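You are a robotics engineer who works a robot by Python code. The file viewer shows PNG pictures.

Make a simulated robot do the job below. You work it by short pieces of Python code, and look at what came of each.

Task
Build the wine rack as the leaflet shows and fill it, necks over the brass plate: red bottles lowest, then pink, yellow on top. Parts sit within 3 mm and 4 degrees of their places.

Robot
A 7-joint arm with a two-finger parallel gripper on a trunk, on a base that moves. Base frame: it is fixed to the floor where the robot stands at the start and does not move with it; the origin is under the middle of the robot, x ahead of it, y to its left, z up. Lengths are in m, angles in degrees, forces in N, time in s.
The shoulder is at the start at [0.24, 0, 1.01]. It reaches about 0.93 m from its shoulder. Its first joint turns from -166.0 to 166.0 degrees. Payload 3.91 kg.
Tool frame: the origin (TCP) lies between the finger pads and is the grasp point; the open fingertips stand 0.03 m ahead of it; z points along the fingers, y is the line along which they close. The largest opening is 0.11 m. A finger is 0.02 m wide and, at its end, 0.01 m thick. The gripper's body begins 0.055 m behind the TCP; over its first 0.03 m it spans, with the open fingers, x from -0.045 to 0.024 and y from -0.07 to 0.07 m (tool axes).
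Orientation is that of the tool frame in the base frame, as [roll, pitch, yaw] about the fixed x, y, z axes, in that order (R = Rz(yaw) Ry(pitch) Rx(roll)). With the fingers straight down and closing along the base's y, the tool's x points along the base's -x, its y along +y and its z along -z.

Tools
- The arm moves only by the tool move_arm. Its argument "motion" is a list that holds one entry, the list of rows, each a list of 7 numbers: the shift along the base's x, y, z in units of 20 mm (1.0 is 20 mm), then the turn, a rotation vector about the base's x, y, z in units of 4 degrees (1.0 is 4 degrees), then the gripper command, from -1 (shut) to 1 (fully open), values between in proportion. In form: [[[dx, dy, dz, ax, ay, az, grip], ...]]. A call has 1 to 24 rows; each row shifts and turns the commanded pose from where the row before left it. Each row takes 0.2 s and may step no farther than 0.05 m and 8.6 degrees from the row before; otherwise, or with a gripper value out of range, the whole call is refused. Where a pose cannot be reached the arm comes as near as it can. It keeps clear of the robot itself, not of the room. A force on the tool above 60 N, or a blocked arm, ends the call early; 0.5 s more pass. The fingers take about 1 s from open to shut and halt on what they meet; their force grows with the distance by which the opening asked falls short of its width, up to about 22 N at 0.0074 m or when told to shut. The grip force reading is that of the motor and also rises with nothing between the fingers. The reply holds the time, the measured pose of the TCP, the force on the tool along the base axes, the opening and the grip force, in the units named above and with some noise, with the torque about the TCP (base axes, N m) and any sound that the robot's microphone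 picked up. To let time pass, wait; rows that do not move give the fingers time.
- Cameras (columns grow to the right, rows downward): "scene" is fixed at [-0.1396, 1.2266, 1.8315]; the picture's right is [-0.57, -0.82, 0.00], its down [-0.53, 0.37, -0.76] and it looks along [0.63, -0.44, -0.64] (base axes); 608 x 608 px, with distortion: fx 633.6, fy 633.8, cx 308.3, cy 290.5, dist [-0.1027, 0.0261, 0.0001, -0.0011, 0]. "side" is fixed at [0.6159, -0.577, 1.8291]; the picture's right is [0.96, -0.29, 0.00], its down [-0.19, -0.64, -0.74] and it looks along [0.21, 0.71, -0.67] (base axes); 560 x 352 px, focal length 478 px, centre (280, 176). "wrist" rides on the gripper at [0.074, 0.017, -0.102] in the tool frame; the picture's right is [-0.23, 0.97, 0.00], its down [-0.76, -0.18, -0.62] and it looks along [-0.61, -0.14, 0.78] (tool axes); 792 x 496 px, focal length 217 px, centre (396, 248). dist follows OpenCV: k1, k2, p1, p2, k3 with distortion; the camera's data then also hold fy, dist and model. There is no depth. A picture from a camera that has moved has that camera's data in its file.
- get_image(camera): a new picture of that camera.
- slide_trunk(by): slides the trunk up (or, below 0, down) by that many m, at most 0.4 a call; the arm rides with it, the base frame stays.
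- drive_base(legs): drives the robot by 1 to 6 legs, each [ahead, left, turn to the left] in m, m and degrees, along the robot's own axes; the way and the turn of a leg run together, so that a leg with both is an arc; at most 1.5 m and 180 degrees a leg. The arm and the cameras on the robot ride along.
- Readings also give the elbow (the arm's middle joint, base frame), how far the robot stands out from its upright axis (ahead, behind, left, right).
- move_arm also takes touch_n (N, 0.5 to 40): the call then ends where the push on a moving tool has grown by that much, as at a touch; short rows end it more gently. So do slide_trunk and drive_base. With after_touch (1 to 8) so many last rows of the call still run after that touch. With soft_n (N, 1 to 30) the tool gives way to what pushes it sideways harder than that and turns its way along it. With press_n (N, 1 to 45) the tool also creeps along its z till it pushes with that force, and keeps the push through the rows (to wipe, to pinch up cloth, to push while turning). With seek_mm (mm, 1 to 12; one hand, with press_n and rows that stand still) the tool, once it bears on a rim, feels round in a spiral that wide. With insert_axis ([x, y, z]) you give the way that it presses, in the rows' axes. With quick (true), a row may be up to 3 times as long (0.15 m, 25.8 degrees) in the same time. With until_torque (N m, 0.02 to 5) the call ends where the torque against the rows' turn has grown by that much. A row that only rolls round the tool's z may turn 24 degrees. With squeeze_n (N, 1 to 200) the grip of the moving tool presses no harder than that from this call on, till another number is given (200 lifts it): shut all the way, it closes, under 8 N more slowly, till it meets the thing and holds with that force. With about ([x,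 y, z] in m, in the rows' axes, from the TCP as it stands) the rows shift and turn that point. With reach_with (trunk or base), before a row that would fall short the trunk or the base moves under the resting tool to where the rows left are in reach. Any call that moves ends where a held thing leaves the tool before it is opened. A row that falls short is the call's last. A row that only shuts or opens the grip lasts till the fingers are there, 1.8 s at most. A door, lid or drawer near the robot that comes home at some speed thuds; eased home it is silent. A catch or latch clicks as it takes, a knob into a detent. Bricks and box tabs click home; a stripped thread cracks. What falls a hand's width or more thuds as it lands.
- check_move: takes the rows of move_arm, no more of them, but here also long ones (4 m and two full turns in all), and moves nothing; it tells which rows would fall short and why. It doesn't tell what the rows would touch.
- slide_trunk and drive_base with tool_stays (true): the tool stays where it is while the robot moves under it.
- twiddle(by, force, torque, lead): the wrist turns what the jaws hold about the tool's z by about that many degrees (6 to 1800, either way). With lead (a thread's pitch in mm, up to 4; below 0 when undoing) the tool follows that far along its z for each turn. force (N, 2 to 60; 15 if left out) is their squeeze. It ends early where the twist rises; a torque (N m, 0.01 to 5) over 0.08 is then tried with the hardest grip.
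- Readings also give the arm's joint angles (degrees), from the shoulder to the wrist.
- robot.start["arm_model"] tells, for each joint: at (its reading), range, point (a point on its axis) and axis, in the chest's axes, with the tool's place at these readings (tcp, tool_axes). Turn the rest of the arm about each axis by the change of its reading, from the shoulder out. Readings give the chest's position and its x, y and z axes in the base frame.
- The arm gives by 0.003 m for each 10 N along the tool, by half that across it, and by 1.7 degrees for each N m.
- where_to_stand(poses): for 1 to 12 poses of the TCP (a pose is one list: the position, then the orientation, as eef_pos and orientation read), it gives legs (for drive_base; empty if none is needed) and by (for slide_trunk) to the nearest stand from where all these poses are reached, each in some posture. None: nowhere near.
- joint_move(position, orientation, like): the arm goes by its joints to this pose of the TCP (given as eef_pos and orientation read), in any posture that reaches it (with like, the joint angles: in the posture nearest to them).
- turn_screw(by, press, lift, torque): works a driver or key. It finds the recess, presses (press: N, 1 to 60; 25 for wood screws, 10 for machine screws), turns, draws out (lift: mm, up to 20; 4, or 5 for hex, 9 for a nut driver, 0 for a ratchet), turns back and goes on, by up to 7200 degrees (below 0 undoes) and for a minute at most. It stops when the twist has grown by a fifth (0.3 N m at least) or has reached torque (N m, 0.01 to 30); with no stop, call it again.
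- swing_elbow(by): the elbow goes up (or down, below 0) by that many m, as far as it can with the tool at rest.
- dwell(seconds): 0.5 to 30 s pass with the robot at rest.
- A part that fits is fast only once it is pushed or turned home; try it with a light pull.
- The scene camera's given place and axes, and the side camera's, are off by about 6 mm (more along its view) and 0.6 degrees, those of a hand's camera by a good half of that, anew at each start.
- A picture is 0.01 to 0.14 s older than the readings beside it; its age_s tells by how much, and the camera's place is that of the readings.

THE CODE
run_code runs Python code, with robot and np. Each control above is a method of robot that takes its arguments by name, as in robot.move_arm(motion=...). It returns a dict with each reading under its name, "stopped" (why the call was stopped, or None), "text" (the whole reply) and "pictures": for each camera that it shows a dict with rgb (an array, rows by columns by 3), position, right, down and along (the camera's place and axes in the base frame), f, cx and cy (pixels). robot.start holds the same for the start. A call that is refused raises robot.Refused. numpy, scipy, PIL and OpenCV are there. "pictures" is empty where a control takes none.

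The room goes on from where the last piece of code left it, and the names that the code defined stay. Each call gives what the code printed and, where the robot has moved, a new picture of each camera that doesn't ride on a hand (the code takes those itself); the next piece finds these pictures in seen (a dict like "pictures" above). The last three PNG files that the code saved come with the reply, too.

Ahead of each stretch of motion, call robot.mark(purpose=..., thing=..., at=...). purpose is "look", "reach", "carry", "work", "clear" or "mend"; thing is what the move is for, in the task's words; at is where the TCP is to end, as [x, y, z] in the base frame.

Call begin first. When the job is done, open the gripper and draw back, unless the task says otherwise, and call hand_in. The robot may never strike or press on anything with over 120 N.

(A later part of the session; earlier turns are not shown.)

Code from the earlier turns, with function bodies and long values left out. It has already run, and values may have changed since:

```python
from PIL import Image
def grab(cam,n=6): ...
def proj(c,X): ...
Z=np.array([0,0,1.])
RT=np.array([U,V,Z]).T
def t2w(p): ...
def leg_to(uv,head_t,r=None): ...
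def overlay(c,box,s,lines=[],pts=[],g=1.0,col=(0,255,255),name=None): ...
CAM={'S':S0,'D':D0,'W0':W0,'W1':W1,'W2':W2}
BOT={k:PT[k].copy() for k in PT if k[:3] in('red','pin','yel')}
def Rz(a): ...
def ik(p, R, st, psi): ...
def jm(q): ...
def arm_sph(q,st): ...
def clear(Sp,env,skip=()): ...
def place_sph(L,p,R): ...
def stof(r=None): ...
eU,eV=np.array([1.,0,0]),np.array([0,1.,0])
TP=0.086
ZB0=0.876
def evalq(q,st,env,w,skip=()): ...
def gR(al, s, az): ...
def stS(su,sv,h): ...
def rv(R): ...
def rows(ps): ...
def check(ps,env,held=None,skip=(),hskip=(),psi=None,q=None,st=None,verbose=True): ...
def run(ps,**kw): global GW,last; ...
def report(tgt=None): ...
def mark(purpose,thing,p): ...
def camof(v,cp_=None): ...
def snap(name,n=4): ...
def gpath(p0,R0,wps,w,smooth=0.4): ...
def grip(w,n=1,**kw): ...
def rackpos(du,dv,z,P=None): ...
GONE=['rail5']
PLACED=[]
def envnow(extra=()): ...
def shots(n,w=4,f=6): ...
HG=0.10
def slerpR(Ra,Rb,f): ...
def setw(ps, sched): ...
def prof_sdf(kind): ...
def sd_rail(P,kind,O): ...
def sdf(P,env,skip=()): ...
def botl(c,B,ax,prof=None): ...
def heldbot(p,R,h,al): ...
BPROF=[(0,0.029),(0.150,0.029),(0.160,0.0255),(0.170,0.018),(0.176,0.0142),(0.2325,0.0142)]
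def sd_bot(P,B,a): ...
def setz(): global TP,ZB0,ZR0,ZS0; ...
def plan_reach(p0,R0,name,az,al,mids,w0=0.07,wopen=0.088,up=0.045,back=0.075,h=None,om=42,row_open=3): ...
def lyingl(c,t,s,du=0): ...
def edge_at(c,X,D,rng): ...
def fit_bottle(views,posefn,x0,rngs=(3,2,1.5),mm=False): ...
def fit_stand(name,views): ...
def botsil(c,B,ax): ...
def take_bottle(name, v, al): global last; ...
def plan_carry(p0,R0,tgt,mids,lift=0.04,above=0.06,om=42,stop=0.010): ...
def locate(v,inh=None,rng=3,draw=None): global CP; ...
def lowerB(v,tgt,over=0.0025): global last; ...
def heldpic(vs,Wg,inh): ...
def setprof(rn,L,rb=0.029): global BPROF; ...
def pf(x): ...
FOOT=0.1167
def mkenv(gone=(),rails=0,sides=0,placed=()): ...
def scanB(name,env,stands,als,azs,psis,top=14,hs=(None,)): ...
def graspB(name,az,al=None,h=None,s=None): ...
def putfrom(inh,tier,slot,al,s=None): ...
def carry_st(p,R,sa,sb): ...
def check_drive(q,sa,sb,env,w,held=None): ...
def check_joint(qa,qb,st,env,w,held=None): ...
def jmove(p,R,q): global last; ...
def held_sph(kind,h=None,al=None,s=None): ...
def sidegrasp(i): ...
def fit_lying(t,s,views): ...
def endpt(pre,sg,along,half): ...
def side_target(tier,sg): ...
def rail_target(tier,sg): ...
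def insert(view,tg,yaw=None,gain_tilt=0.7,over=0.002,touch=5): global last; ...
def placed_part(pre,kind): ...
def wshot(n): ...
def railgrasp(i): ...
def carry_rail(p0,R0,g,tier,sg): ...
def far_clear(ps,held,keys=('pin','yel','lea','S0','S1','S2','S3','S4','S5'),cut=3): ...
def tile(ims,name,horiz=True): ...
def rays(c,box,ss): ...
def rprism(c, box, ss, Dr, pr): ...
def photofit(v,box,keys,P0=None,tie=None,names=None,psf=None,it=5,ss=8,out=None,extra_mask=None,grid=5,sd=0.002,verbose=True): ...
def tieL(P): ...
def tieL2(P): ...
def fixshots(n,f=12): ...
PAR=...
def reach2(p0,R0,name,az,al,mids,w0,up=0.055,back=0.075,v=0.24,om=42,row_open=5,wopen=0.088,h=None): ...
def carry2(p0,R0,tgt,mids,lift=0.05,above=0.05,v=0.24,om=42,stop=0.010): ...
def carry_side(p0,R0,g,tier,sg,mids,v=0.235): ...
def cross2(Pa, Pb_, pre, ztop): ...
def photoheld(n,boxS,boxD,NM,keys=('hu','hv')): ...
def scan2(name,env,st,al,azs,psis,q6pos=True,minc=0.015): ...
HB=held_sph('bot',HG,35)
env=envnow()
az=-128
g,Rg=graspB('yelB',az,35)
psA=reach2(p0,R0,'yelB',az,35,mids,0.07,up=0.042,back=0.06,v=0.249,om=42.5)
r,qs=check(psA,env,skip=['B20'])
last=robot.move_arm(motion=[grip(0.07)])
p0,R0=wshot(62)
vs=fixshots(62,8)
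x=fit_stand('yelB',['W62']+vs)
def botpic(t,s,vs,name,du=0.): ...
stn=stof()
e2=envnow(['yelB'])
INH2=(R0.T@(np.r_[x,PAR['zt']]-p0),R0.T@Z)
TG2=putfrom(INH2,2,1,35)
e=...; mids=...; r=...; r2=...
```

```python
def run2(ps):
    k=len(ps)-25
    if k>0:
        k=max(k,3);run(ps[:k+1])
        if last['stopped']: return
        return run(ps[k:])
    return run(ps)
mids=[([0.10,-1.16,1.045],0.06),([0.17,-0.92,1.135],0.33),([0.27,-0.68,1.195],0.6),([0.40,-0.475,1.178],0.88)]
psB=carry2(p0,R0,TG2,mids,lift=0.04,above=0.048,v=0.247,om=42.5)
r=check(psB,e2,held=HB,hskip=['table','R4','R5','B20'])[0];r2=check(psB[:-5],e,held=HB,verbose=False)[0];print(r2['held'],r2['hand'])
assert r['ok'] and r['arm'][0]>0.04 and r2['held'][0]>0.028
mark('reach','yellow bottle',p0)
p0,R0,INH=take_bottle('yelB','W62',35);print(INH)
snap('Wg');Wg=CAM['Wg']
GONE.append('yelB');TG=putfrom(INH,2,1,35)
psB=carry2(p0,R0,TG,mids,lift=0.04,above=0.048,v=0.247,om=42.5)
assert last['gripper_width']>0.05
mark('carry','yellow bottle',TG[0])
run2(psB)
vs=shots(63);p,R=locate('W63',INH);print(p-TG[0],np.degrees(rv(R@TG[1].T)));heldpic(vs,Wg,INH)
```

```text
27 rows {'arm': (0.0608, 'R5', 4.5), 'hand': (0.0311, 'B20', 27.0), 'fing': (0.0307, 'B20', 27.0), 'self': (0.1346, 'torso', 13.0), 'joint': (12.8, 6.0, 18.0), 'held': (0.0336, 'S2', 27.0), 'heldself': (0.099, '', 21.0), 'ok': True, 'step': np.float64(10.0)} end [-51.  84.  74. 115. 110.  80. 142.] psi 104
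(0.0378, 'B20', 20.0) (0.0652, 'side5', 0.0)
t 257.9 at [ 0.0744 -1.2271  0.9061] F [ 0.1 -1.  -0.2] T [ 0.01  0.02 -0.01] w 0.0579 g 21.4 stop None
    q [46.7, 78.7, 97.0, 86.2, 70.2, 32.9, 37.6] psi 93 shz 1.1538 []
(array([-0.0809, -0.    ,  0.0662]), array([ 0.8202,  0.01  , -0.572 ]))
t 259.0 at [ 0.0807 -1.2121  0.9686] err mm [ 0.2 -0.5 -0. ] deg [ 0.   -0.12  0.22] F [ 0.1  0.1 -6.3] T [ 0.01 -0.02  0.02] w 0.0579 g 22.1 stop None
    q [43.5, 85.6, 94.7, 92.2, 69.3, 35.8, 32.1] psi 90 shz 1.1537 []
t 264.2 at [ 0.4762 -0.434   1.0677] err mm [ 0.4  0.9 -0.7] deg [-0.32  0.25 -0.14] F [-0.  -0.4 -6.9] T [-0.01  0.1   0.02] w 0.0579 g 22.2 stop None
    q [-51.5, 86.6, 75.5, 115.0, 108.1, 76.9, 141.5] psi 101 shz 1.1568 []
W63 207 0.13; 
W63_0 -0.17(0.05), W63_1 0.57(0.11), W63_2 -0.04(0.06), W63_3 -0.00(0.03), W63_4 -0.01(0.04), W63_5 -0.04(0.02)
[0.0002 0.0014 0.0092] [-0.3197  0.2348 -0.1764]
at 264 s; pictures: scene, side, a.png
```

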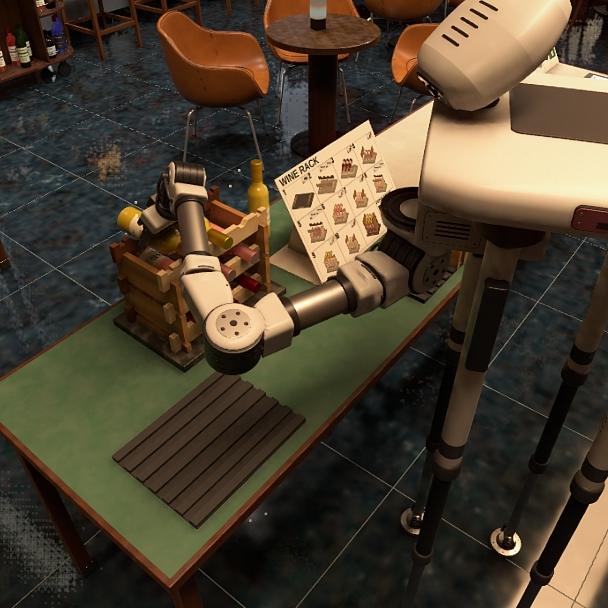

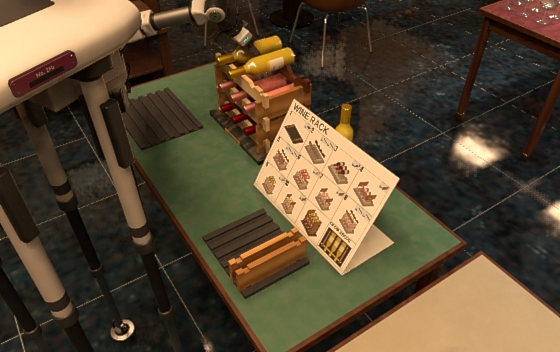

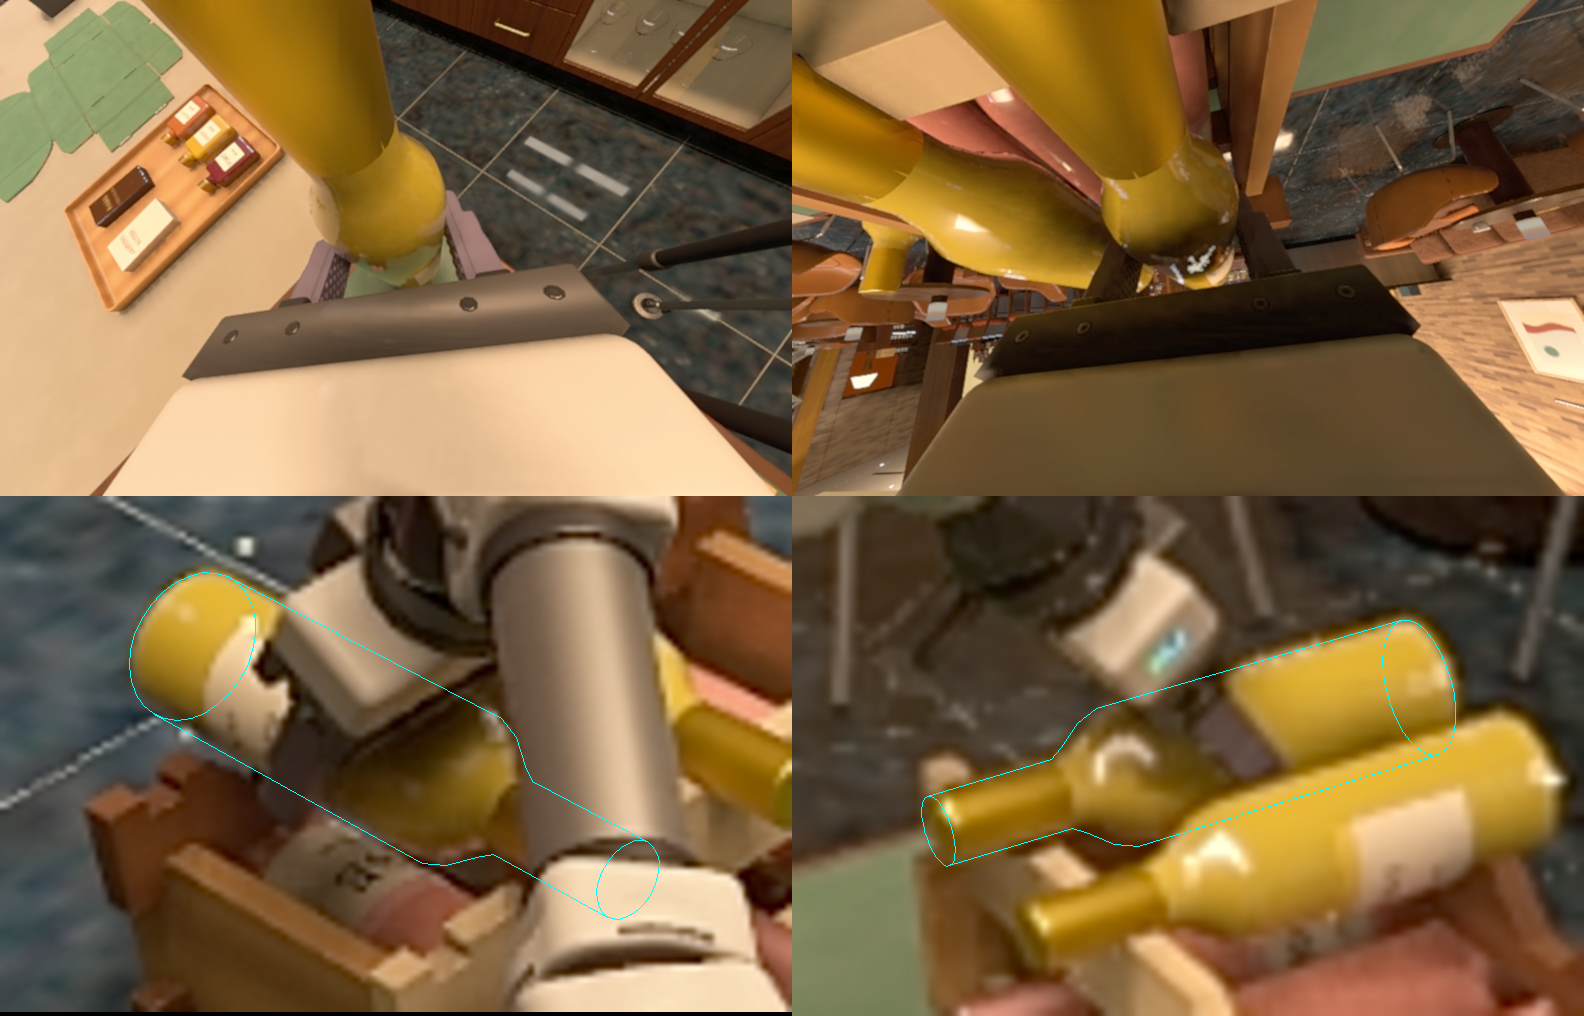

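```python
TG=(TG[0]-[0.0006,0,0],TG[1])
mark('carry','yellow bottle',TG[0])
lowerB('W63',TG)
vs=shots(64);p0,R0=locate('W64',INH);print(p0-TG[0],np.degrees(rv(R0@TG[1].T)))
PLACED.append((2,1));env=envnow();stn=stof()
for SS,Z0 in[(1,0.012),(-1,0.014)]:
    print('--',SS);scanB('yelC',env,[(-0.05,-0.59,25),(0.045,-0.87,0),(0.045,-0.70,0),(0.045,-0.59,0),(0.045,-0.78,0)],[36],range(-180,180,15),range(20,111,15),top=16)
```

```text
shift [-0.8436 -1.3707 -9.2465] turn [ 0.3197 -0.2348  0.1764]
t 265.3 at [ 0.4756 -0.4338  1.0587] err mm [0.3 1.1 0.2] deg [ 0.18 -0.06  0.26] F [ 0.5  1.5 -2.1] T [ 0.04  0.13 -0.11] w 0.0579 g 21.7 stop None
    q [-51.7, 86.2, 76.7, 115.8, 109.8, 76.3, 140.5] psi 100 shz 1.157 []
W64 199 0.12; 
W64_0 -0.34(0.05), W64_1 -0.36(0.11), W64_2 0.45(0.05), W64_3 0.04(0.03), W64_4 0.00(0.04), W64_5 -0.10(0.03)
[-0.      0.0006  0.0007] [ 0.2229 -0.0555  0.1655]
-- 1
36 120 (0.045, -0.87, 0) 50 (0.0502, 'yelC') (0.0414, 'leafback') [-15, 101, 130, 70, -103, -110, 16]
36 120 (0.045, -0.87, 0) 50 (0.0502, 'yelC') (0.0414, 'leafback') [-15, 101, 130, 70, 77, 110, -164]
36 105 (0.045, -0.87, 0) 50 (0.058, 'leaf') (0.04, 'leafback') [-17, 104, 130, 81, -94, -105, 20]
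36 105 (0.045, -0.87, 0) 50 (0.058, 'leaf') (0.04, 'leafback') [-17, 104, 130, 81, 86, 105, -160]
36 105 (0.045, -0.78, 0) 50 (0.0543, 'yelC') (0.04, 'leafback') [-6, 102, 130, 73, -100, -108, 18]
36 105 (0.045, -0.78, 0) 50 (0.0543, 'yelC') (0.04, 'leafback') [-6, 102, 130, 73, 80, 108, -162]
36 -150 (0.045, -0.87, 0) 50 (0.0343, 'leaf') (0.0575, 'leafback') [-27, 94, 131, 45, -156, -109, -37]
36 -150 (0.045, -0.87, 0) 50 (0.0343, 'leaf') (0.0575, 'leafback') [-27, 94, 131, 45, 24, 109, 143]
36 -150 (0.045, -0.78, 0) 50 (0.0282, 'R4') (0.0575, 'leafback') [-22, 95, 131, 50, 18, 103, 136]
36 -150 (0.045, -0.7, 0) 50 (0.0256, 'R4') (0.0575, 'leafback') [-15, 95, 131, 49, 15, 99, 132]
36 90 (0.045, -0.87, 0) 35 (0.0252, 'leafback') (0.0332, 'leafback') [-11, 114, 142, 92, -95, -90, 24]
36 90 (0.045, -0.87, 0) 35 (0.0252, 'leafback') (0.0332, 'leafback') [-11, 114, 142, 92, 85, 90, -156]
36 90 (0.045, -0.7, 0) 50 (0.025, 'leafback') (0.0332, 'leafback') [3, 102, 130, 74, -95, -107, 22]
36 90 (0.045, -0.7, 0) 50 (0.025, 'leafback') (0.0332, 'leafback') [3, 102, 130, 74, 85, 107, -158]
36 90 (0.045, -0.78, 0) 50 (0.025, 'leafback') (0.0332, 'leafback') [-8, 105, 130, 84, -91, -104, 22]
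36 90 (0.045, -0.78, 0) 50 (0.025, 'leafback') (0.0332, 'leafback') [-8, 105, 130, 84, 89, 104, -158]
-- -1
36 120 (0.045, -0.87, 0) 50 (0.0518, 'yelC') (0.0422, 'leafback') [-15, 101, 130, 70, -103, -110, -164]
36 120 (0.045, -0.87, 0) 50 (0.0518, 'yelC') (0.0422, 'leafback') [-15, 101, 130, 70, 77, 110, 16]
36 105 (0.045, -0.87, 0) 50 (0.0587, 'leaf') (0.0404, 'leafback') [-17, 104, 130, 81, -94, -106, -160]
36 105 (0.045, -0.87, 0) 50 (0.0587, 'leaf') (0.0404, 'leafback') [-17, 104, 130, 81, 86, 106, 20]
36 105 (0.045, -0.78, 0) 50 (0.0559, 'leaf') (0.0404, 'leafback') [-6, 102, 130, 73, -100, -109, -162]
36 105 (0.045, -0.78, 0) 50 (0.0559, 'leaf') (0.0404, 'leafback') [-6, 102, 130, 73, 80, 109, 18]
36 -150 (0.045, -0.87, 0) 50 (0.0329, 'leaf') (0.0591, 'leafback') [-27, 94, 131, 44, -156, -110, 143]
36 -150 (0.045, -0.87, 0) 50 (0.0329, 'leaf') (0.0591, 'leafback') [-27, 94, 131, 44, 24, 110, -37]
36 -150 (0.045, -0.78, 0) 50 (0.0289, 'R4') (0.0591, 'leafback') [-21, 95, 131, 49, 18, 103, -43]
36 -150 (0.045, -0.7, 0) 50 (0.026, 'R4') (0.0591, 'leafback') [-14, 95, 131, 49, 15, 100, -48]
36 90 (0.045, -0.87, 0) 35 (0.0253, 'leafback') (0.0331, 'leafback') [-11, 114, 142, 92, -95, -90, -156]
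36 90 (0.045, -0.87, 0) 35 (0.0253, 'leafback') (0.0331, 'leafback') [-11, 114, 142, 92, 85, 90, 24]
36 90 (0.045, -0.7, 0) 50 (0.0252, 'leafback') (0.0331, 'leafback') [3, 102, 130, 74, -95, -107, -158]
36 90 (0.045, -0.7, 0) 50 (0.0252, 'leafback') (0.0331, 'leafback') [3, 102, 130, 74, 85, 107, 22]
36 90 (0.045, -0.78, 0) 50 (0.0251, 'leafback') (0.0331, 'leafback') [-8, 105, 130, 84, -91, -104, -158]
36 90 (0.045, -0.78, 0) 50 (0.0251, 'leafback') (0.0331, 'leafback') [-8, 105, 130, 84, 89, 104, 22]
at 265 s; pictures: scene, side
```

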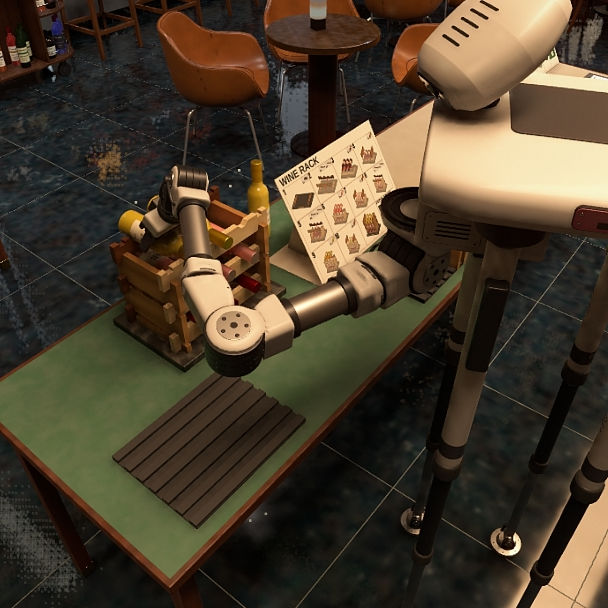

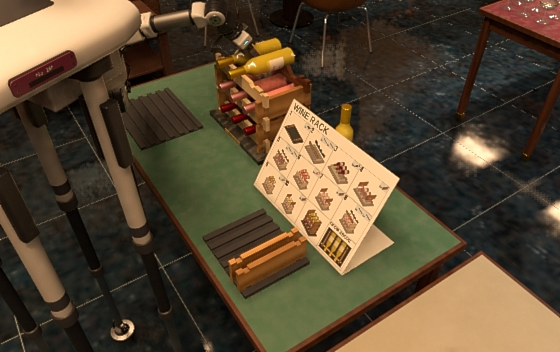

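```python
SS,Z0=-1,0.014;al=36;stA=stof();stB=stS(0.045,-0.87,0);stB[3]=stA[3];HB=held_sph('bot',HG,al);e2=envnow(['yelC'])
for az,psi in[(98,50),(102,50),(106,48),(110,48)]:
    print('==',az,psi)
    g,Rg=graspB('yelC',az,al);pre=g-0.07*Rg[:,2];hiB=np.r_[pre[:2]+[0.01,-0.03],1.16];RhB=Rg;hiA,RhA=carry_st(hiB,RhB,stB,stA)
    ps1=gpath(p0,R0,[(p0+[0,0,0.06]-0.015*R0[:,2],R0,0.15),(np.array([0.46,-0.43,1.19]),slerpR(R0,RhA,0.35),0.22,42)],0.064);r,qs=check(ps1,env,skip=['B21','B20'])
    qq=[q for q in ik(hiA,RhA,stA,psi) if q[1]>0 and q[5]>0];qh=qq[0];print(hiA,qh.round(),np.degrees(rv(RhA@R0.T)))
    check_joint(qs[-1],qh,stA,env,0.064);check_drive(qh,stA,stB,env,0.064)
    ps2=setw(gpath(hiB,RhB,[(pre+[0,0,0.012],Rg,0.2),(g,Rg,0.11)],0.064),[(1,0.088)]);r,qs=check(ps2,env,q=qh,st=stB)
    for ps_ in(45,50,55,60,65,70):
        for q in ik(g,Rg,stB,ps_):
            if q[1]>0 and q[5]>0: print('   ',ps_,q.round(),evalq(q,stB,env,0.088,['yelC'])[0],evalq(q,stB,e2,0.088)[:2])
```

```text
== 98 50
10 rows {'arm': (0.0962, 'R5', 0.0), 'hand': (0.0141, 'B21', 0.0), 'fing': (0.0174, 'S2', 0.0), 'self': (0.1786, 'torso', 5.5), 'joint': (10.0, 6.0, 10.0), 'ok': True, 'step': np.float64(8.5)} end [-40. 104.  71. 111. 112. 105.  99.] psi 88
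[ 0.4604 -0.4182  1.16  ] [-11. 123. 117.  74.  81. 123.  37.] [ 20.3609 -11.0853 121.0892]
joint [-11. 123. 117.  74.  81. 123.  37.] {'arm': (0.0149, 'B21', np.float64(0.5)), 'self': (0.1861, 'torso', np.float64(0.0))}
drive {'arm': (0.0571, 'B21')}
11 rows {'arm': (0.0503, 'leafback', 11.0), 'hand': (0.0101, 'yelC', 11.0), 'fing': (0.0145, 'yelC', 9.5), 'self': (0.1966, 'torso', 1.0), 'joint': (-7.9, 6.0, 0.0), 'ok': True, 'step': np.float64(10.3)} end [-15. 109. 135.  86.  85.  99.  22.] psi 43
    45 [-16. 108. 134.  86.  86. 100.  22.] (0.0503, 'leafback') ((0.0503, 'leafback'), (0.043, 'leafback'))
    50 [-18. 105. 129.  86.  90. 104.  22.] (0.0503, 'leafback') ((0.0503, 'leafback'), (0.043, 'leafback'))
    55 [-20. 103. 125.  86.  94. 107.  22.] (0.0485, 'leaf') ((0.0485, 'leaf'), (0.043, 'leafback'))
    60 [-22. 100. 121.  86.  97. 110.  23.] (0.0377, 'leaf') ((0.0377, 'leaf'), (0.043, 'leafback'))
    65 [-24.  97. 117.  86. 101. 114.  23.] (0.0263, 'leaf') ((0.0263, 'leaf'), (0.043, 'leafback'))
    70 [-25.  94. 113.  86. 105. 117.  24.] (0.0143, 'leaf') ((0.0143, 'leaf'), (0.043, 'leafback'))
== 102 50
10 rows {'arm': (0.0962, 'R5', 0.0), 'hand': (0.0141, 'B21', 0.0), 'fing': (0.0174, 'S2', 0.0), 'self': (0.1793, 'torso', 5.0), 'joint': (8.9, 6.0, 10.0), 'ok': True, 'step': np.float64(8.5)} end [-40. 104.  71. 110. 112. 106.  98.] psi 88
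[ 0.4642 -0.4155  1.16  ] [-10. 121. 118.  70.  80. 125.  37.] [ 21.0197 -10.5101 125.0289]
joint [-10. 121. 118.  70.  80. 125.  37.] {'arm': (0.0144, 'B21', np.float64(0.45)), 'self': (0.188, 'torso', np.float64(0.0))}
drive {'arm': (0.0568, 'B21')}
11 rows {'arm': (0.0628, 'leafback', 11.0), 'hand': (0.0101, 'yelC', 11.0), 'fing': (0.0145, 'yelC', 9.5), 'self': (0.1989, 'torso', 1.5), 'joint': (-9.6, 6.0, 0.0), 'ok': True, 'step': np.float64(12.4)} end [-13. 109. 138.  83.  80.  98.  22.] psi 40
    45 [-15. 107. 134.  83.  84. 102.  21.] (0.0628, 'leafback') ((0.0628, 'leafback'), (0.0474, 'leafback'))
    50 [-17. 105. 129.  83.  87. 105.  21.] (0.0583, 'leaf') ((0.0583, 'leaf'), (0.0474, 'leafback'))
    55 [-20. 102. 125.  83.  91. 108.  21.] (0.0485, 'leaf') ((0.0485, 'leaf'), (0.0474, 'leafback'))
    60 [-21.  99. 121.  83.  95. 111.  21.] (0.0382, 'leaf') ((0.0382, 'leaf'), (0.0474, 'leafback'))
    65 [-23.  96. 117.  83.  99. 115.  22.] (0.0272, 'leaf') ((0.0272, 'leaf'), (0.0474, 'leafback'))
    70 [-24.  93. 113.  83. 103. 118.  22.] (0.0157, 'leaf') ((0.0157, 'leaf'), (0.0474, 'leafback'))
== 106 48
10 rows {'arm': (0.0962, 'R5', 0.0), 'hand': (0.0141, 'B21', 0.0), 'fing': (0.0174, 'S2', 0.0), 'self': (0.1799, 'torso', 5.0), 'joint': (7.7, 6.0, 10.0), 'ok': True, 'step': np.float64(8.8)} end [-39. 104.  71. 110. 112. 107.  97.] psi 88
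[ 0.4679 -0.4125  1.16  ] [ -7. 121. 122.  65.  77. 125.  36.] [ 21.678   -9.9093 128.9666]
joint [ -7. 121. 122.  65.  77. 125.  36.] {'arm': (0.0107, 'B21', np.float64(0.45)), 'self': (0.1899, 'torso', np.float64(0.0))}
drive {'arm': (0.0567, 'B20')}
11 rows {'arm': (0.0741, 'leaf', 11.0), 'hand': (0.0101, 'yelC', 11.0), 'fing': (0.0145, 'yelC', 9.5), 'self': (0.2007, 'torso', 1.5), 'joint': (-10.3, 6.0, 0.0), 'ok': True, 'step': np.float64(12.6)} end [-10. 110. 142.  80.  75.  97.  22.] psi 36
    45 [-15. 106. 134.  80.  81. 103.  20.] (0.0665, 'leaf') ((0.0665, 'leaf'), (0.0521, 'leafback'))
    50 [-17. 104. 130.  80.  85. 106.  20.] (0.0579, 'leaf') ((0.0579, 'leaf'), (0.0521, 'leafback'))
    55 [-19. 101. 125.  80.  89. 109.  20.] (0.0486, 'leaf') ((0.0486, 'leaf'), (0.0521, 'leafback'))
    60 [-21.  99. 121.  80.  93. 112.  20.] (0.0386, 'leaf') ((0.0386, 'leaf'), (0.0521, 'leafback'))
    65 [-22.  96. 117.  80.  97. 116.  20.] (0.028, 'leaf') ((0.028, 'leaf'), (0.0521, 'leafback'))
    70 [-24.  93. 113.  80. 101. 119.  21.] (0.0173, 'leaf') ((0.0173, 'leaf'), (0.0521, 'leafback'))
== 110 48
11 rows {'arm': (0.0962, 'R5', 0.0), 'hand': (0.0141, 'B21', 0.0), 'fing': (0.0174, 'S2', 0.0), 'self': (0.1833, 'torso', 5.5), 'joint': (6.6, 6.0, 11.0), 'ok': True, 'step': np.float64(8.2)} end [-38. 104.  72. 109. 112. 108.  96.] psi 88
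[ 0.4714 -0.4092  1.16  ] [ -6. 120. 123.  61.  76. 127.  35.] [ 22.3359  -9.2818 132.902 ]
joint [ -6. 120. 123.  61.  76. 127.  35.] {'arm': (0.0111, 'B21', np.float64(0.45)), 'self': (0.1917, 'torso', np.float64(0.0))}
drive {'arm': (0.0564, 'B20')}
11 rows {'arm': (0.0747, 'yelC', 11.0), 'hand': (0.0101, 'yelC', 11.0), 'fing': (0.0145, 'yelC', 9.5), 'self': (0.2029, 'torso', 1.5), 'joint': (-12.2, 6.0, 0.0), 'ok': True, 'step': np.float64(13.1)} end [ -9. 110. 143.  77.  71.  98.  21.] psi 35
    45 [-14. 105. 134.  77.  79. 104.  19.] (0.0645, 'yelC') ((0.0658, 'leaf'), (0.0569, 'leafback'))
    50 [-16. 103. 130.  77.  83. 107.  19.] (0.0576, 'leaf') ((0.0576, 'leaf'), (0.0569, 'leafback'))
    55 [-18. 101. 125.  77.  87. 110.  19.] (0.0486, 'leaf') ((0.0486, 'leaf'), (0.0569, 'leafback'))
    60 [-20.  98. 121.  77.  90. 113.  19.] (0.039, 'leaf') ((0.039, 'leaf'), (0.0569, 'leafback'))
    65 [-22.  95. 117.  77.  94. 117.  19.] (0.029, 'leaf') ((0.029, 'leaf'), (0.0569, 'leafback'))
    70 [-23.  93. 113.  77.  98. 120.  19.] (0.0157, 'leaf') ((0.0157, 'leaf'), (0.0569, 'leafback'))
at 265 s; pictures: none, as the robot has not moved
```

```python
az=103;g,Rg=graspB('yelC',az,al);pre=g-0.068*Rg[:,2]
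for alh,azh,psi,f in[(60,90,52,0.5),(65,85,52,0.5),(65,85,52,0.7),(70,80,55,0.6)]:
    print('==',alh,azh,psi,f)
    hiB=np.array([0.585,-0.925,1.165]);RhB=gR(alh,-1,azh);hiA,RhA=carry_st(hiB,RhB,stB,stA)
    ps1=gpath(p0,R0,[(p0+[0,0,0.06]-0.015*R0[:,2],R0,0.15),(np.array([0.47,-0.425,1.185]),slerpR(R0,RhA,f),0.22,42)],0.064);r,qs=check(ps1,env,skip=['B21','B20'])
    qq=[q for q in ik(hiA,RhA,stA,psi) if q[1]>0 and q[5]>0];qh=qq[0];print(hiA,qh.round(),jm(qh),np.degrees(rv(RhA@R0.T)))
    check_joint(qs[-1],qh,stA,env,0.064);check_drive(qh,stA,stB,env,0.064)
    ps2=setw(gpath(hiB,RhB,[(pre+[0,0,0.02],Rg,0.18),(g,Rg,0.11)],0.064),[(1,0.088)]);r,qs=check(ps2,env,q=qh,st=stB)
    print([evalq(q,stB,{'y':env['yelC']},0.088)[1:3] for q in qs[::3]])
INH2=(Rg.T@(np.r_[BOT['yelC'][:2],PAR['zt']]-g),Rg.T@Z);TG2=putfrom(INH2,2,-1,al);print(TG2[0],[q.round() for q in ik(TG2[0],TG2[1],stA,80) if q[1]>0 and q[5]>0],np.degrees(rv(TG2[1]@Rg.T)))
```

```text
== 60 90 52 0.5
12 rows {'arm': (0.0962, 'R5', 0.0), 'hand': (0.0141, 'B21', 0.0), 'fing': (0.0174, 'S2', 0.0), 'self': (0.1827, 'torso', 6.5), 'joint': (8.5, 6.0, 12.0), 'ok': True, 'step': np.float64(8.5)} end [-37. 106.  72. 102. 104. 107.  86.] psi 88
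[ 0.4595 -0.4085  1.165 ] [-25. 128. 108.  81.  69. 104.  44.] -4.20723572496189 [ -5.1327   2.8838 114.3867]
joint [-25. 128. 108.  81.  69. 104.  44.] {'arm': (0.0393, 'B21', np.float64(0.55)), 'self': (0.1722, 'torso', np.float64(1.0))}
drive {'arm': (0.0562, 'B20')}
12 rows {'arm': (0.0544, 'leaf', 12.0), 'hand': (0.0101, 'yelC', 12.0), 'fing': (0.0145, 'yelC', 10.0), 'self': (0.1722, 'torso', 0.0), 'joint': (-4.2, 2.0, 0.0), 'ok': True, 'step': np.float64(10.0)} end [-18. 103. 128.  82.  88. 106.  21.] psi 52
[((0.204, 'y'), (0.1225, 'y')), ((0.1857, 'y'), (0.1051, 'y')), ((0.1468, 'y'), (0.0706, 'y')), ((0.1094, 'y'), (0.0491, 'y')), ((0.0804, 'y'), (0.0422, 'y')), ((0.0647, 'y'), (0.0253, 'y')), ((0.0459, 'y'), (0.0168, 'y')), ((0.0221, 'y'), (0.0146, 'y')), ((0.0101, 'y'), (0.0145, 'y'))]
== 65 85 52 0.5
11 rows {'arm': (0.0962, 'R5', 0.0), 'hand': (0.0141, 'B21', 0.0), 'fing': (0.0174, 'S2', 0.0), 'self': (0.1839, 'torso', 6.5), 'joint': (9.9, 6.0, 11.0), 'ok': True, 'step': np.float64(8.7)} end [-38. 104.  71. 102. 103. 105.  89.] psi 90
[ 0.4595 -0.4085  1.165 ] [-28. 129. 106.  84.  67.  99.  48.] -5.375909363875678 [ -9.7504   6.362  109.165 ]
joint [-28. 129. 106.  84.  67.  99.  48.] {'arm': (0.0399, 'B21', np.float64(0.6)), 'self': (0.1633, 'torso', np.float64(1.0))}
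drive {'arm': (0.0555, 'B21')}
12 rows {'arm': (0.0544, 'leaf', 12.0), 'hand': (0.0101, 'yelC', 12.0), 'fing': (0.0145, 'yelC', 10.0), 'self': (0.1633, 'torso', 0.0), 'joint': (-5.4, 2.0, 0.0), 'ok': True, 'step': np.float64(9.6)} end [-18. 103. 128.  82.  88. 106.  21.] psi 52
[((0.2023, 'y'), (0.1199, 'y')), ((0.1842, 'y'), (0.1027, 'y')), ((0.1456, 'y'), (0.0685, 'y')), ((0.1079, 'y'), (0.0477, 'y')), ((0.0796, 'y'), (0.0417, 'y')), ((0.0645, 'y'), (0.0253, 'y')), ((0.0459, 'y'), (0.0168, 'y')), ((0.0221, 'y'), (0.0146, 'y')), ((0.0101, 'y'), (0.0145, 'y'))]
== 65 85 52 0.7
14 rows {'arm': (0.0962, 'R5', 0.0), 'hand': (0.0141, 'B21', 0.0), 'fing': (0.0174, 'S2', 0.0), 'self': (0.1839, 'torso', 6.5), 'joint': (3.0, 6.0, 13.0), 'ok': True, 'step': np.float64(8.8)} end [-33. 108.  76.  94.  98. 111.  70.] psi 85
[ 0.4595 -0.4085  1.165 ] [-28. 129. 106.  84.  67.  99.  48.] -5.375909363875678 [ -9.7504   6.362  109.165 ]
joint [-28. 129. 106.  84.  67.  99.  48.] {'arm': (0.0521, 'B21', np.float64(0.6)), 'self': (0.1633, 'torso', np.float64(1.0))}
drive {'arm': (0.0555, 'B21')}
12 rows {'arm': (0.0544, 'leaf', 12.0), 'hand': (0.0101, 'yelC', 12.0), 'fing': (0.0145, 'yelC', 10.0), 'self': (0.1633, 'torso', 0.0), 'joint': (-5.4, 2.0, 0.0), 'ok': True, 'step': np.float64(9.6)} end [-18. 103. 128.  82.  88. 106.  21.] psi 52
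[((0.2023, 'y'), (0.1199, 'y')), ((0.1842, 'y'), (0.1027, 'y')), ((0.1456, 'y'), (0.0685, 'y')), ((0.1079, 'y'), (0.0477, 'y')), ((0.0796, 'y'), (0.0417, 'y')), ((0.0645, 'y'), (0.0253, 'y')), ((0.0459, 'y'), (0.0168, 'y')), ((0.0221, 'y'), (0.0146, 'y')), ((0.0101, 'y'), (0.0145, 'y'))]
== 70 80 55 0.6
12 rows {'arm': (0.0962, 'R5', 0.0), 'hand': (0.0141, 'B21', 0.0), 'fing': (0.0174, 'S2', 0.0), 'self': (0.1834, 'torso', 7.0), 'joint': (8.5, 6.0, 12.0), 'ok': True, 'step': np.float64(8.7)} end [-37. 106.  72.  98.  98. 107.  82.] psi 89
[ 0.4595 -0.4085  1.165 ] [-32. 128. 102.  85.  67.  96.  53.] -4.2747595417118305 [-13.9323  10.1425 103.8208]
joint [-32. 128. 102.  85.  67.  96.  53.] {'arm': (0.0488, 'B21', np.float64(0.6)), 'self': (0.1591, 'torso', np.float64(1.0))}
drive {'arm': (0.0548, 'B21')}
12 rows {'arm': (0.0525, 'leaf', 12.0), 'hand': (0.0101, 'yelC', 12.0), 'fing': (0.0145, 'yelC', 10.0), 'self': (0.1591, 'torso', 0.0), 'joint': (-4.3, 2.0, 0.0), 'ok': True, 'step': np.float64(9.6)} end [-19. 103. 127.  82.  89. 107.  21.] psi 53
[((0.2001, 'y'), (0.1176, 'y')), ((0.1822, 'y'), (0.1005, 'y')), ((0.1443, 'y'), (0.0666, 'y')), ((0.1064, 'y'), (0.0464, 'y')), ((0.0789, 'y'), (0.0412, 'y')), ((0.0644, 'y'), (0.0252, 'y')), ((0.0459, 'y'), (0.0168, 'y')), ((0.0221, 'y'), (0.0146, 'y')), ((0.0101, 'y'), (0.0145, 'y'))]
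[ 0.4722 -0.5938  1.0618] [array([-36., 103.,  86., 122., 109.,  70., -68.])] [-59.5411 -75.0263  59.7096]
at 265 s; pictures: none, as the robot has not moved
```

```python
for alh,azh,psi,f,hiB in[(60,90,61,0.5,[0.595,-0.925,1.155]),(62,90,60,0.55,[0.62,-0.925,1.15]),(65,90,58,0.55,[0.63,-0.92,1.15]),(65,95,56,0.55,[0.65,-0.91,1.15])]:
    print('==',alh,azh,psi,f)
    hiB=np.array(hiB);RhB=gR(alh,-1,azh);hiA,RhA=carry_st(hiB,RhB,stB,stA)
    ps1=gpath(p0,R0,[(p0+[0,0,0.06]-0.015*R0[:,2],R0,0.15),(np.array([0.48,-0.42,1.175]),slerpR(R0,RhA,f),0.22,42)],0.064);r,qs=check(ps1,env,skip=['B21','B20'])
    qq=[q for q in ik(hiA,RhA,stA,psi) if q[1]>0 and q[5]>0];qh=qq[0];print(hiA,qh.round(),jm(qh))
    check_joint(qs[-1],qh,stA,env,0.064);check_drive(qh,stA,stB,env,0.064)
    ps2=setw(gpath(hiB,RhB,[(pre+[0,0,0.02],Rg,0.18),(g,Rg,0.11)],0.064),[(1,0.088)]);r,qs=check(ps2,env,q=qh,st=stB)
qg=qs[-1];RtB=carry_st(TG2[0],TG2[1],stA,stB)[1]
for hi,f in[([0.585,-0.92,1.17],0.85),([0.585,-0.95,1.16],0.85),([0.59,-1.0,1.16],0.9),([0.59,-1.06,1.16],0.9)]:
    hi=np.array(hi);Rh=slerpR(Rg,RtB,f)
    ps3=gpath(g,Rg,[(g+[0,0,0.06],Rg,0.15),(np.r_[0.5*(g[:2]+hi[:2])+[0.015,0],1.10],slerpR(Rg,RtB,0.35),0.2,42),(hi,Rh,0.2,42)],0.);r,qs=check(ps3,e2,held=HB,hskip=['table'],q=qg,st=stB)
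    check_drive(qs[-1],stB,stA,e2,0.058,HB);pa,Ra=carry_st(hi,Rh,stB,stA);print(pa)
```

```text
== 60 90 61 0.5
12 rows {'arm': (0.0962, 'R5', 0.0), 'hand': (0.0141, 'B21', 0.0), 'fing': (0.0174, 'S2', 0.0), 'self': (0.1839, 'torso', 6.0), 'joint': (9.8, 6.0, 12.0), 'ok': True, 'step': np.float64(8.4)} end [-37. 105.  74. 101. 105. 105.  87.] psi 88
[ 0.4685 -0.4042  1.155 ] [-25. 121. 101.  80.  77. 109.  42.] 2.5330012959585133
joint [-25. 121. 101.  80.  77. 109.  42.] {'arm': (0.0392, 'B21', np.float64(0.5)), 'self': (0.1884, 'torso', np.float64(1.0))}
drive {'arm': (0.046, 'B20')}
11 rows {'arm': (0.0544, 'leaf', 11.0), 'hand': (0.0101, 'yelC', 11.0), 'fing': (0.0145, 'yelC', 9.5), 'self': (0.1884, 'torso', 0.0), 'joint': (2.5, 2.0, 0.0), 'ok': True, 'step': np.float64(4.8)} end [-18. 103. 128.  82.  88. 106.  21.] psi 52
== 62 90 60 0.55
12 rows {'arm': (0.0962, 'R5', 0.0), 'hand': (0.0141, 'B21', 0.0), 'fing': (0.0174, 'S2', 0.0), 'self': (0.1829, 'torso', 5.5), 'joint': (8.3, 6.0, 12.0), 'ok': True, 'step': np.float64(8.8)} end [-36. 106.  75.  98. 104. 107.  82.] psi 87
[ 0.4911 -0.3935  1.15  ] [-22. 121. 105.  73.  76. 106.  46.] 3.2048125667920146
joint [-22. 121. 105.  73.  76. 106.  46.] {'arm': (0.0375, 'B21', np.float64(0.5)), 'self': (0.1945, 'torso', np.float64(1.0))}
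drive {'arm': (0.0407, 'B21')}
11 rows {'arm': (0.0544, 'leaf', 11.0), 'hand': (0.0101, 'yelC', 11.0), 'fing': (0.0145, 'yelC', 9.5), 'self': (0.1945, 'torso', 0.0), 'joint': (3.2, 2.0, 0.0), 'ok': True, 'step': np.float64(4.7)} end [-18. 103. 128.  82.  88. 106.  21.] psi 52
== 65 90 58 0.55
12 rows {'arm': (0.0962, 'R5', 0.0), 'hand': (0.0141, 'B21', 0.0), 'fing': (0.0174, 'S2', 0.0), 'self': (0.1853, 'torso', 5.5), 'joint': (8.7, 6.0, 12.0), 'ok': True, 'step': np.float64(8.7)} end [-36. 105.  74.  98. 103. 106.  82.] psi 88
[ 0.498  -0.3847  1.15  ] [-22. 122. 107.  71.  73. 103.  49.] 2.168281358415328
joint [-22. 122. 107.  71.  73. 103.  49.] {'arm': (0.0346, 'B21', np.float64(0.5)), 'self': (0.192, 'torso', np.float64(1.0))}
drive {'arm': (0.0403, 'B21')}
11 rows {'arm': (0.06, 'leaf', 11.0), 'hand': (0.0101, 'yelC', 11.0), 'fing': (0.0145, 'yelC', 9.5), 'self': (0.192, 'torso', 0.0), 'joint': (2.2, 2.0, 0.0), 'ok': True, 'step': np.float64(5.1)} end [-17. 105. 130.  82.  86. 104.  21.] psi 49
== 65 95 56 0.55
13 rows {'arm': (0.0962, 'R5', 0.0), 'hand': (0.0141, 'B21', 0.0), 'fing': (0.0174, 'S2', 0.0), 'self': (0.1836, 'torso', 6.0), 'joint': (7.4, 6.0, 13.0), 'ok': True, 'step': np.float64(8.5)} end [-35. 105.  74.  97. 103. 108.  80.] psi 88
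[ 0.5118 -0.3671  1.15  ] [-19. 121. 112.  63.  72. 104.  49.] 2.9640440225584825
joint [-19. 121. 112.  63.  72. 104.  49.] {'arm': (0.0326, 'B21', np.float64(0.4)), 'self': (0.1987, 'torso', np.float64(0.0))}
drive {'arm': (0.0414, 'B21')}
12 rows {'arm': (0.0636, 'leaf', 12.0), 'hand': (0.0101, 'yelC', 12.0), 'fing': (0.0145, 'yelC', 10.0), 'self': (0.1992, 'torso', 0.0), 'joint': (3.0, 2.0, 0.0), 'ok': True, 'step': np.float64(4.6)} end [-16. 106. 132.  82.  85. 103.  21.] psi 47
15 rows {'arm': (0.0636, 'leaf', 0.0), 'hand': (0.0486, 'leafback', 0.0), 'fing': (0.0759, 'leafback', 0.0), 'self': (0.1149, 'torso', 15.0), 'joint': (3.2, 2.0, 7.0), 'held': (0.0675, 'leafback', 0.0), 'heldself': (0.067, '', 3.0), 'ok': True, 'step': np.float64(6.5)} end [-55. 119.  82. 103.  73.  71. -19.] psi 71
drive {'arm': (0.057, 'B21'), 'held': (0.0305, 'B21')}
[ 0.4573 -0.4039  1.17  ]
15 rows {'arm': (0.0636, 'leaf', 0.0), 'hand': (0.0486, 'leafback', 0.0), 'fing': (0.0759, 'leafback', 0.0), 'self': (0.1271, 'torso', 15.0), 'joint': (3.2, 2.0, 8.5), 'held': (0.0675, 'leafback', 0.0), 'heldself': (0.067, '', 3.0), 'ok': True, 'step': np.float64(6.4)} end [-51. 119.  83. 103.  74.  70. -23.] psi 70
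drive {'arm': (0.0483, 'B20'), 'held': (0.019, 'B21')}
[ 0.4702 -0.4311  1.16  ]
15 rows {'arm': (0.0636, 'leaf', 0.0), 'hand': (0.0486, 'leafback', 0.0), 'fing': (0.0759, 'leafback', 0.0), 'self': (0.1412, 'torso', 15.0), 'joint': (3.3, 2.0, 8.0), 'held': (0.0675, 'leafback', 0.0), 'heldself': (0.067, '', 2.5), 'ok': True, 'step': np.float64(6.9)} end [-46. 120.  85. 103.  77.  65. -32.] psi 68
drive {'arm': (0.0487, 'B20'), 'held': (0.0289, 'B20')}
[ 0.4961 -0.4741  1.16  ]
15 rows {'arm': (0.0636, 'leaf', 0.0), 'hand': (0.0486, 'leafback', 0.0), 'fing': (0.0759, 'leafback', 0.0), 'self': (0.1656, 'torso', 15.0), 'joint': (3.3, 2.0, 9.5), 'held': (0.0675, 'leafback', 0.0), 'heldself': (0.066, '', 3.5), 'ok': True, 'step': np.float64(7.5)} end [-37. 121.  87. 100.  79.  67. -38.] psi 67
drive {'arm': (0.0545, 'B20'), 'held': (0.0328, 'B20')}
[ 0.5217 -0.5283  1.16  ]
at 265 s; pictures: none, as the robot has not moved
```

```python
for alh,azh,hiB in[(75,75,[0.60,-0.95,1.165]),(80,85,[0.61,-0.96,1.165]),(75,60,[0.61,-0.96,1.165])]:
    hiB=np.array(hiB);RhB=gR(alh,-1,azh);hiA,RhA=carry_st(hiB,RhB,stB,stA);print('==',alh,azh,hiA,np.degrees(rv(RhA@R0.T)))
    ps1=gpath(p0,R0,[(p0+[0,0,0.06]-0.015*R0[:,2],R0,0.15),(hiA,RhA,0.22,42)],0.064);r,qs=check(ps1,env,skip=['B21','B20']);q1=qs[-1]
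    check_drive(q1,stA,stB,env,0.064)
    for alm,azm,m,psi in[(45,98,[0.595,-0.95,1.02],48),(48,95,[0.60,-0.955,1.03],50)]:
        m=np.array(m);Rm=gR(alm,-1,azm);qh=[q for q in ik(m,Rm,stB,psi) if q[1]>0 and q[5]>0][0];print(jm(qh))
        check_joint(q1,qh,stB,env,0.064);P_=np.array([arm_sph(q1+(qh-q1)*t,stB)[1] for t in np.linspace(0,1,11)]);print(P_.min(0),P_.max(0))
        ps2=setw(gpath(m,Rm,[(pre+[0,0,0.004],Rg,0.17),(g,Rg,0.11)],0.064),[(1,0.088)]);r,qs=check(ps2,env,q=qh,st=stB)
```

```text
== 75 75 [ 0.4837 -0.4246  1.165 ] [-17.6778  14.1977  98.3788]
17 rows {'arm': (0.0962, 'R5', 0.0), 'hand': (0.0141, 'B21', 0.0), 'fing': (0.0174, 'S2', 0.0), 'self': (0.1847, 'torso', 6.0), 'joint': (3.1, 6.0, 14.5), 'ok': True, 'step': np.float64(8.5)} end [-29. 109.  81.  81.  85. 111.  54.] psi 84
drive {'arm': (0.0547, 'B21')}
9.084818160349968
joint [ -9. 115. 125.  76.  76. 106.  29.] {'arm': (0.0774, 'yelC', np.float64(1.0)), 'self': (0.2058, 'torso', np.float64(0.0))}
[ 0.5946 -0.9683  1.02  ] [ 0.6   -0.95   1.165]
8 rows {'arm': (0.0644, 'leaf', 8.0), 'hand': (0.0101, 'yelC', 8.0), 'fing': (0.0145, 'yelC', 6.5), 'self': (0.2235, 'torso', 0.0), 'joint': (8.1, 6.0, 2.0), 'ok': True, 'step': np.float64(3.5)} end [-16. 106. 133.  82.  84. 103.  21.] psi 46
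8.525713947265487
joint [-10. 115. 122.  76.  77. 105.  32.] {'arm': (0.0813, 'yelC', np.float64(1.0)), 'self': (0.2058, 'torso', np.float64(0.0))}
[ 0.5988 -0.9694  1.03  ] [ 0.6003 -0.95    1.165 ]
9 rows {'arm': (0.0618, 'leaf', 9.0), 'hand': (0.0101, 'yelC', 9.0), 'fing': (0.0145, 'yelC', 8.0), 'self': (0.2209, 'torso', 0.0), 'joint': (7.4, 6.0, 4.0), 'ok': True, 'step': np.float64(3.6)} end [-16. 105. 131.  82.  85. 104.  21.] psi 48
== 80 85 [ 0.497  -0.4294  1.165 ] [-24.1812  16.2485 107.5333]
18 rows {'arm': (0.0962, 'R5', 0.0), 'hand': (0.0141, 'B21', 0.0), 'fing': (0.0174, 'S2', 0.0), 'self': (0.1854, 'torso', 5.5), 'joint': (3.4, 6.0, 16.0), 'ok': True, 'step': np.float64(8.6)} end [-27. 107.  79.  75.  83. 111.  46.] psi 87
drive {'arm': (0.0545, 'B20')}
9.084818160349968
joint [ -9. 115. 125.  76.  76. 106.  29.] {'arm': (0.0774, 'yelC', np.float64(1.0)), 'self': (0.2139, 'torso', np.float64(0.0))}
[ 0.595  -0.9771  1.02  ] [ 0.61  -0.95   1.165]
8 rows {'arm': (0.0644, 'leaf', 8.0), 'hand': (0.0101, 'yelC', 8.0), 'fing': (0.0145, 'yelC', 6.5), 'self': (0.2235, 'torso', 0.0), 'joint': (8.1, 6.0, 2.0), 'ok': True, 'step': np.float64(3.5)} end [-16. 106. 133.  82.  84. 103.  21.] psi 46
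8.525713947265487
joint [-10. 115. 122.  76.  77. 105.  32.] {'arm': (0.0813, 'yelC', np.float64(1.0)), 'self': (0.2139, 'torso', np.float64(0.0))}
[ 0.6    -0.9774  1.03  ] [ 0.61  -0.955  1.165]
9 rows {'arm': (0.0618, 'leaf', 9.0), 'hand': (0.0101, 'yelC', 9.0), 'fing': (0.0145, 'yelC', 8.0), 'self': (0.2209, 'torso', 0.0), 'joint': (7.4, 6.0, 4.0), 'ok': True, 'step': np.float64(3.6)} end [-16. 105. 131.  82.  85. 104.  21.] psi 48
== 75 60 [ 0.497  -0.4294  1.165 ] [-15.1146  15.7996  83.5764]
15 rows {'arm': (0.0962, 'R5', 0.0), 'hand': (0.0141, 'B21', 0.0), 'fing': (0.0174, 'S2', 0.0), 'self': (0.1866, 'torso', 5.0), 'joint': (3.2, 6.0, 14.0), 'ok': True, 'step': np.float64(8.3)} end [-28. 106.  77.  81.  90. 111.  68.] psi 89
drive {'arm': (0.0546, 'B21')}
9.084818160349968
joint [ -9. 115. 125.  76.  76. 106.  29.] {'arm': (0.0774, 'yelC', np.float64(1.0)), 'self': (0.2146, 'torso', np.float64(0.0))}
[ 0.595  -0.9789  1.02  ] [ 0.61  -0.95   1.165]
8 rows {'arm': (0.0644, 'leaf', 8.0), 'hand': (0.0101, 'yelC', 8.0), 'fing': (0.0145, 'yelC', 6.5), 'self': (0.2235, 'torso', 0.0), 'joint': (8.1, 6.0, 2.0), 'ok': True, 'step': np.float64(3.5)} end [-16. 106. 133.  82.  84. 103.  21.] psi 46
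8.525713947265487
joint [-10. 115. 122.  76.  77. 105.  32.] {'arm': (0.0813, 'yelC', np.float64(1.0)), 'self': (0.2146, 'torso', np.float64(0.0))}
[ 0.5997 -0.9793  1.03  ] [ 0.61  -0.955  1.165]
9 rows {'arm': (0.0618, 'leaf', 9.0), 'hand': (0.0101, 'yelC', 9.0), 'fing': (0.0145, 'yelC', 8.0), 'self': (0.2209, 'torso', 0.0), 'joint': (7.4, 6.0, 4.0), 'ok': True, 'step': np.float64(3.6)} end [-16. 105. 131.  82.  85. 104.  21.] psi 48
at 265 s; pictures: none, as the robot has not moved
```

```python
hiB=np.array([0.60,-0.965,1.162]);RhB=gR(80,-1,52);hiA,RhA=carry_st(hiB,RhB,stB,stA)
ps1=gpath(p0,R0,[(p0+[0,0,0.06]-0.015*R0[:,2],R0,0.15),(hiA,RhA,0.22,42)],0.064);r,qs=check(ps1,env,skip=['B21','B20']);q1=qs[-1]
cm=robot.check_move(motion=[rows(ps1)])['text'];print(cm)
m=np.array([0.595,-0.95,1.025]);Rm=gR(46,-1,97);qh=[q for q in ik(m,Rm,stB,48) if q[1]>0 and q[5]>0][0]
b=check_drive(q1,stA,stB,env,0.064);b2=check_joint(q1,qh,stB,env,0.064)
assert r['ok'] and r['joint'][0]>3 and 'every row' in cm and b['arm'][0]>0.045 and b2['arm'][0]>0.05
mark('clear','yellow bottle',p0)
last=robot.move_arm(motion=[grip(0.064)]);report()
mark('reach','yellow bottle',g)
run(ps1)
b=check_drive(last['joint angles'],stof(),stB,env,0.064);assert b['arm'][0]>0.04
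last=robot.drive_base(legs=[leg_to(stB[:2],stB[2])]);report((hiB,RhB));print(stof(),stB)
qh=[q for q in ik(m,Rm,stof(),48) if q[1]>0 and q[5]>0][0]
b2=check_joint(last['joint angles'],qh,stof(),env,0.064);assert b2['arm'][0]>0.05
jmove(m,Rm,qh)
p0,R0=wshot(65);vs=fixshots(65,8)
fit_stand('yelC',vs);x=fit_stand('yelC',['W65']+vs)
overlay(camof('W65'),(0,0,792,496),1.6,botl(camof('W65'),t2w([x[0],x[1],PAR['zt']]),Z),g=0.7,name='b.png')
botpic(2,1,vs,'a.png')
```

```text
14 rows {'arm': (0.0962, 'R5', 0.0), 'hand': (0.0141, 'B21', 0.0), 'fing': (0.0174, 'S2', 0.0), 'self': (0.1872, 'torso', 5.0), 'joint': (4.5, 6.0, 14.0), 'ok': True, 'step': np.float64(8.1)} end [-30. 103.  74.  83.  88. 111.  74.] psi 93
every row is in reach
drive {'arm': (0.0516, 'B21')}
joint [ -9. 116. 124.  76.  76. 105.  30.] {'arm': (0.0773, 'yelC', np.float64(1.0)), 'self': (0.2164, 'torso', np.float64(0.0))}
t 266.9 at [ 0.4755 -0.4342  1.059 ] F [ 0.5 -0.3 -0.4] T [ 0.01 -0.   -0.02] w 0.0636 g 0.0 stop None
    q [-51.7, 86.2, 76.7, 115.9, 109.8, 76.3, 140.4] psi 100 shz 1.157 []
t 270.2 at [ 0.4897 -0.4393  1.1619] err mm [-0.4 -1.1 -0.1] deg [ 0.32 -0.04 -0.11] F [ 0.4 -0.7 -0.5] T [ 0.02 -0.02 -0.01] w 0.0636 g 0.0 stop None
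    q [-31.2, 108.8, 79.6, 83.7, 82.3, 104.8, 74.4] psi 85 shz 1.1569 []
drive {'arm': (0.0513, 'B21')}
t 272.6 at [ 0.5988 -0.9629  1.16  ] err mm [-1.2  2.1 -2. ] deg [ 0.08 -0.21  0.25] F [-0.1 -0.8  0.1] T [0.01 0.05 0.  ] w 0.0636 g 0.0 stop None
    q [-31.4, 108.7, 79.5, 83.9, 82.2, 104.7, 74.2] psi 85 shz 1.1573 []
[-0.1938 -0.8709  0.1914  1.1573] [np.float64(-0.195), np.float64(-0.87), 0, np.float64(1.157)]
joint [ -9. 116. 124.  77.  76. 105.  30.] {'arm': (0.0773, 'yelC', np.float64(1.0)), 'self': (0.2015, 'torso', np.float64(0.0))}
t 274.5 at [ 0.5942 -0.9493  1.0248] err mm [-0.8  0.7 -0.2] deg [-0.17 -0.17 -0.07] F [0.6 0.9 0.2] T [-0.01  0.   -0.02] w 0.0636 g 0.1 stop None
    q [-9.8, 115.6, 123.4, 77.0, 76.6, 105.4, 29.6] psi 49 shz 1.1551 []
W65 397 0.16; 
W65_0 -0.28(0.42), W65_1 0.72(0.62), W65_2 0.07(0.43), W65_3 -0.01(0.03), W65_4 -0.02(0.04), W65_5 -0.01(0.04)
yelC [ 0.5621 -0.8369] moved [-0.1  0. ] sd [0.16 0.18] [('S65', 82), ('D65', 56)]
yelC [ 0.5622 -0.8368] moved [-0.   0.1] sd [0.08 0.18] [('W65', 87), ('S65', 82), ('D65', 56)]
at 274 s; pictures: scene, side, b.png, t.png, a.png
```

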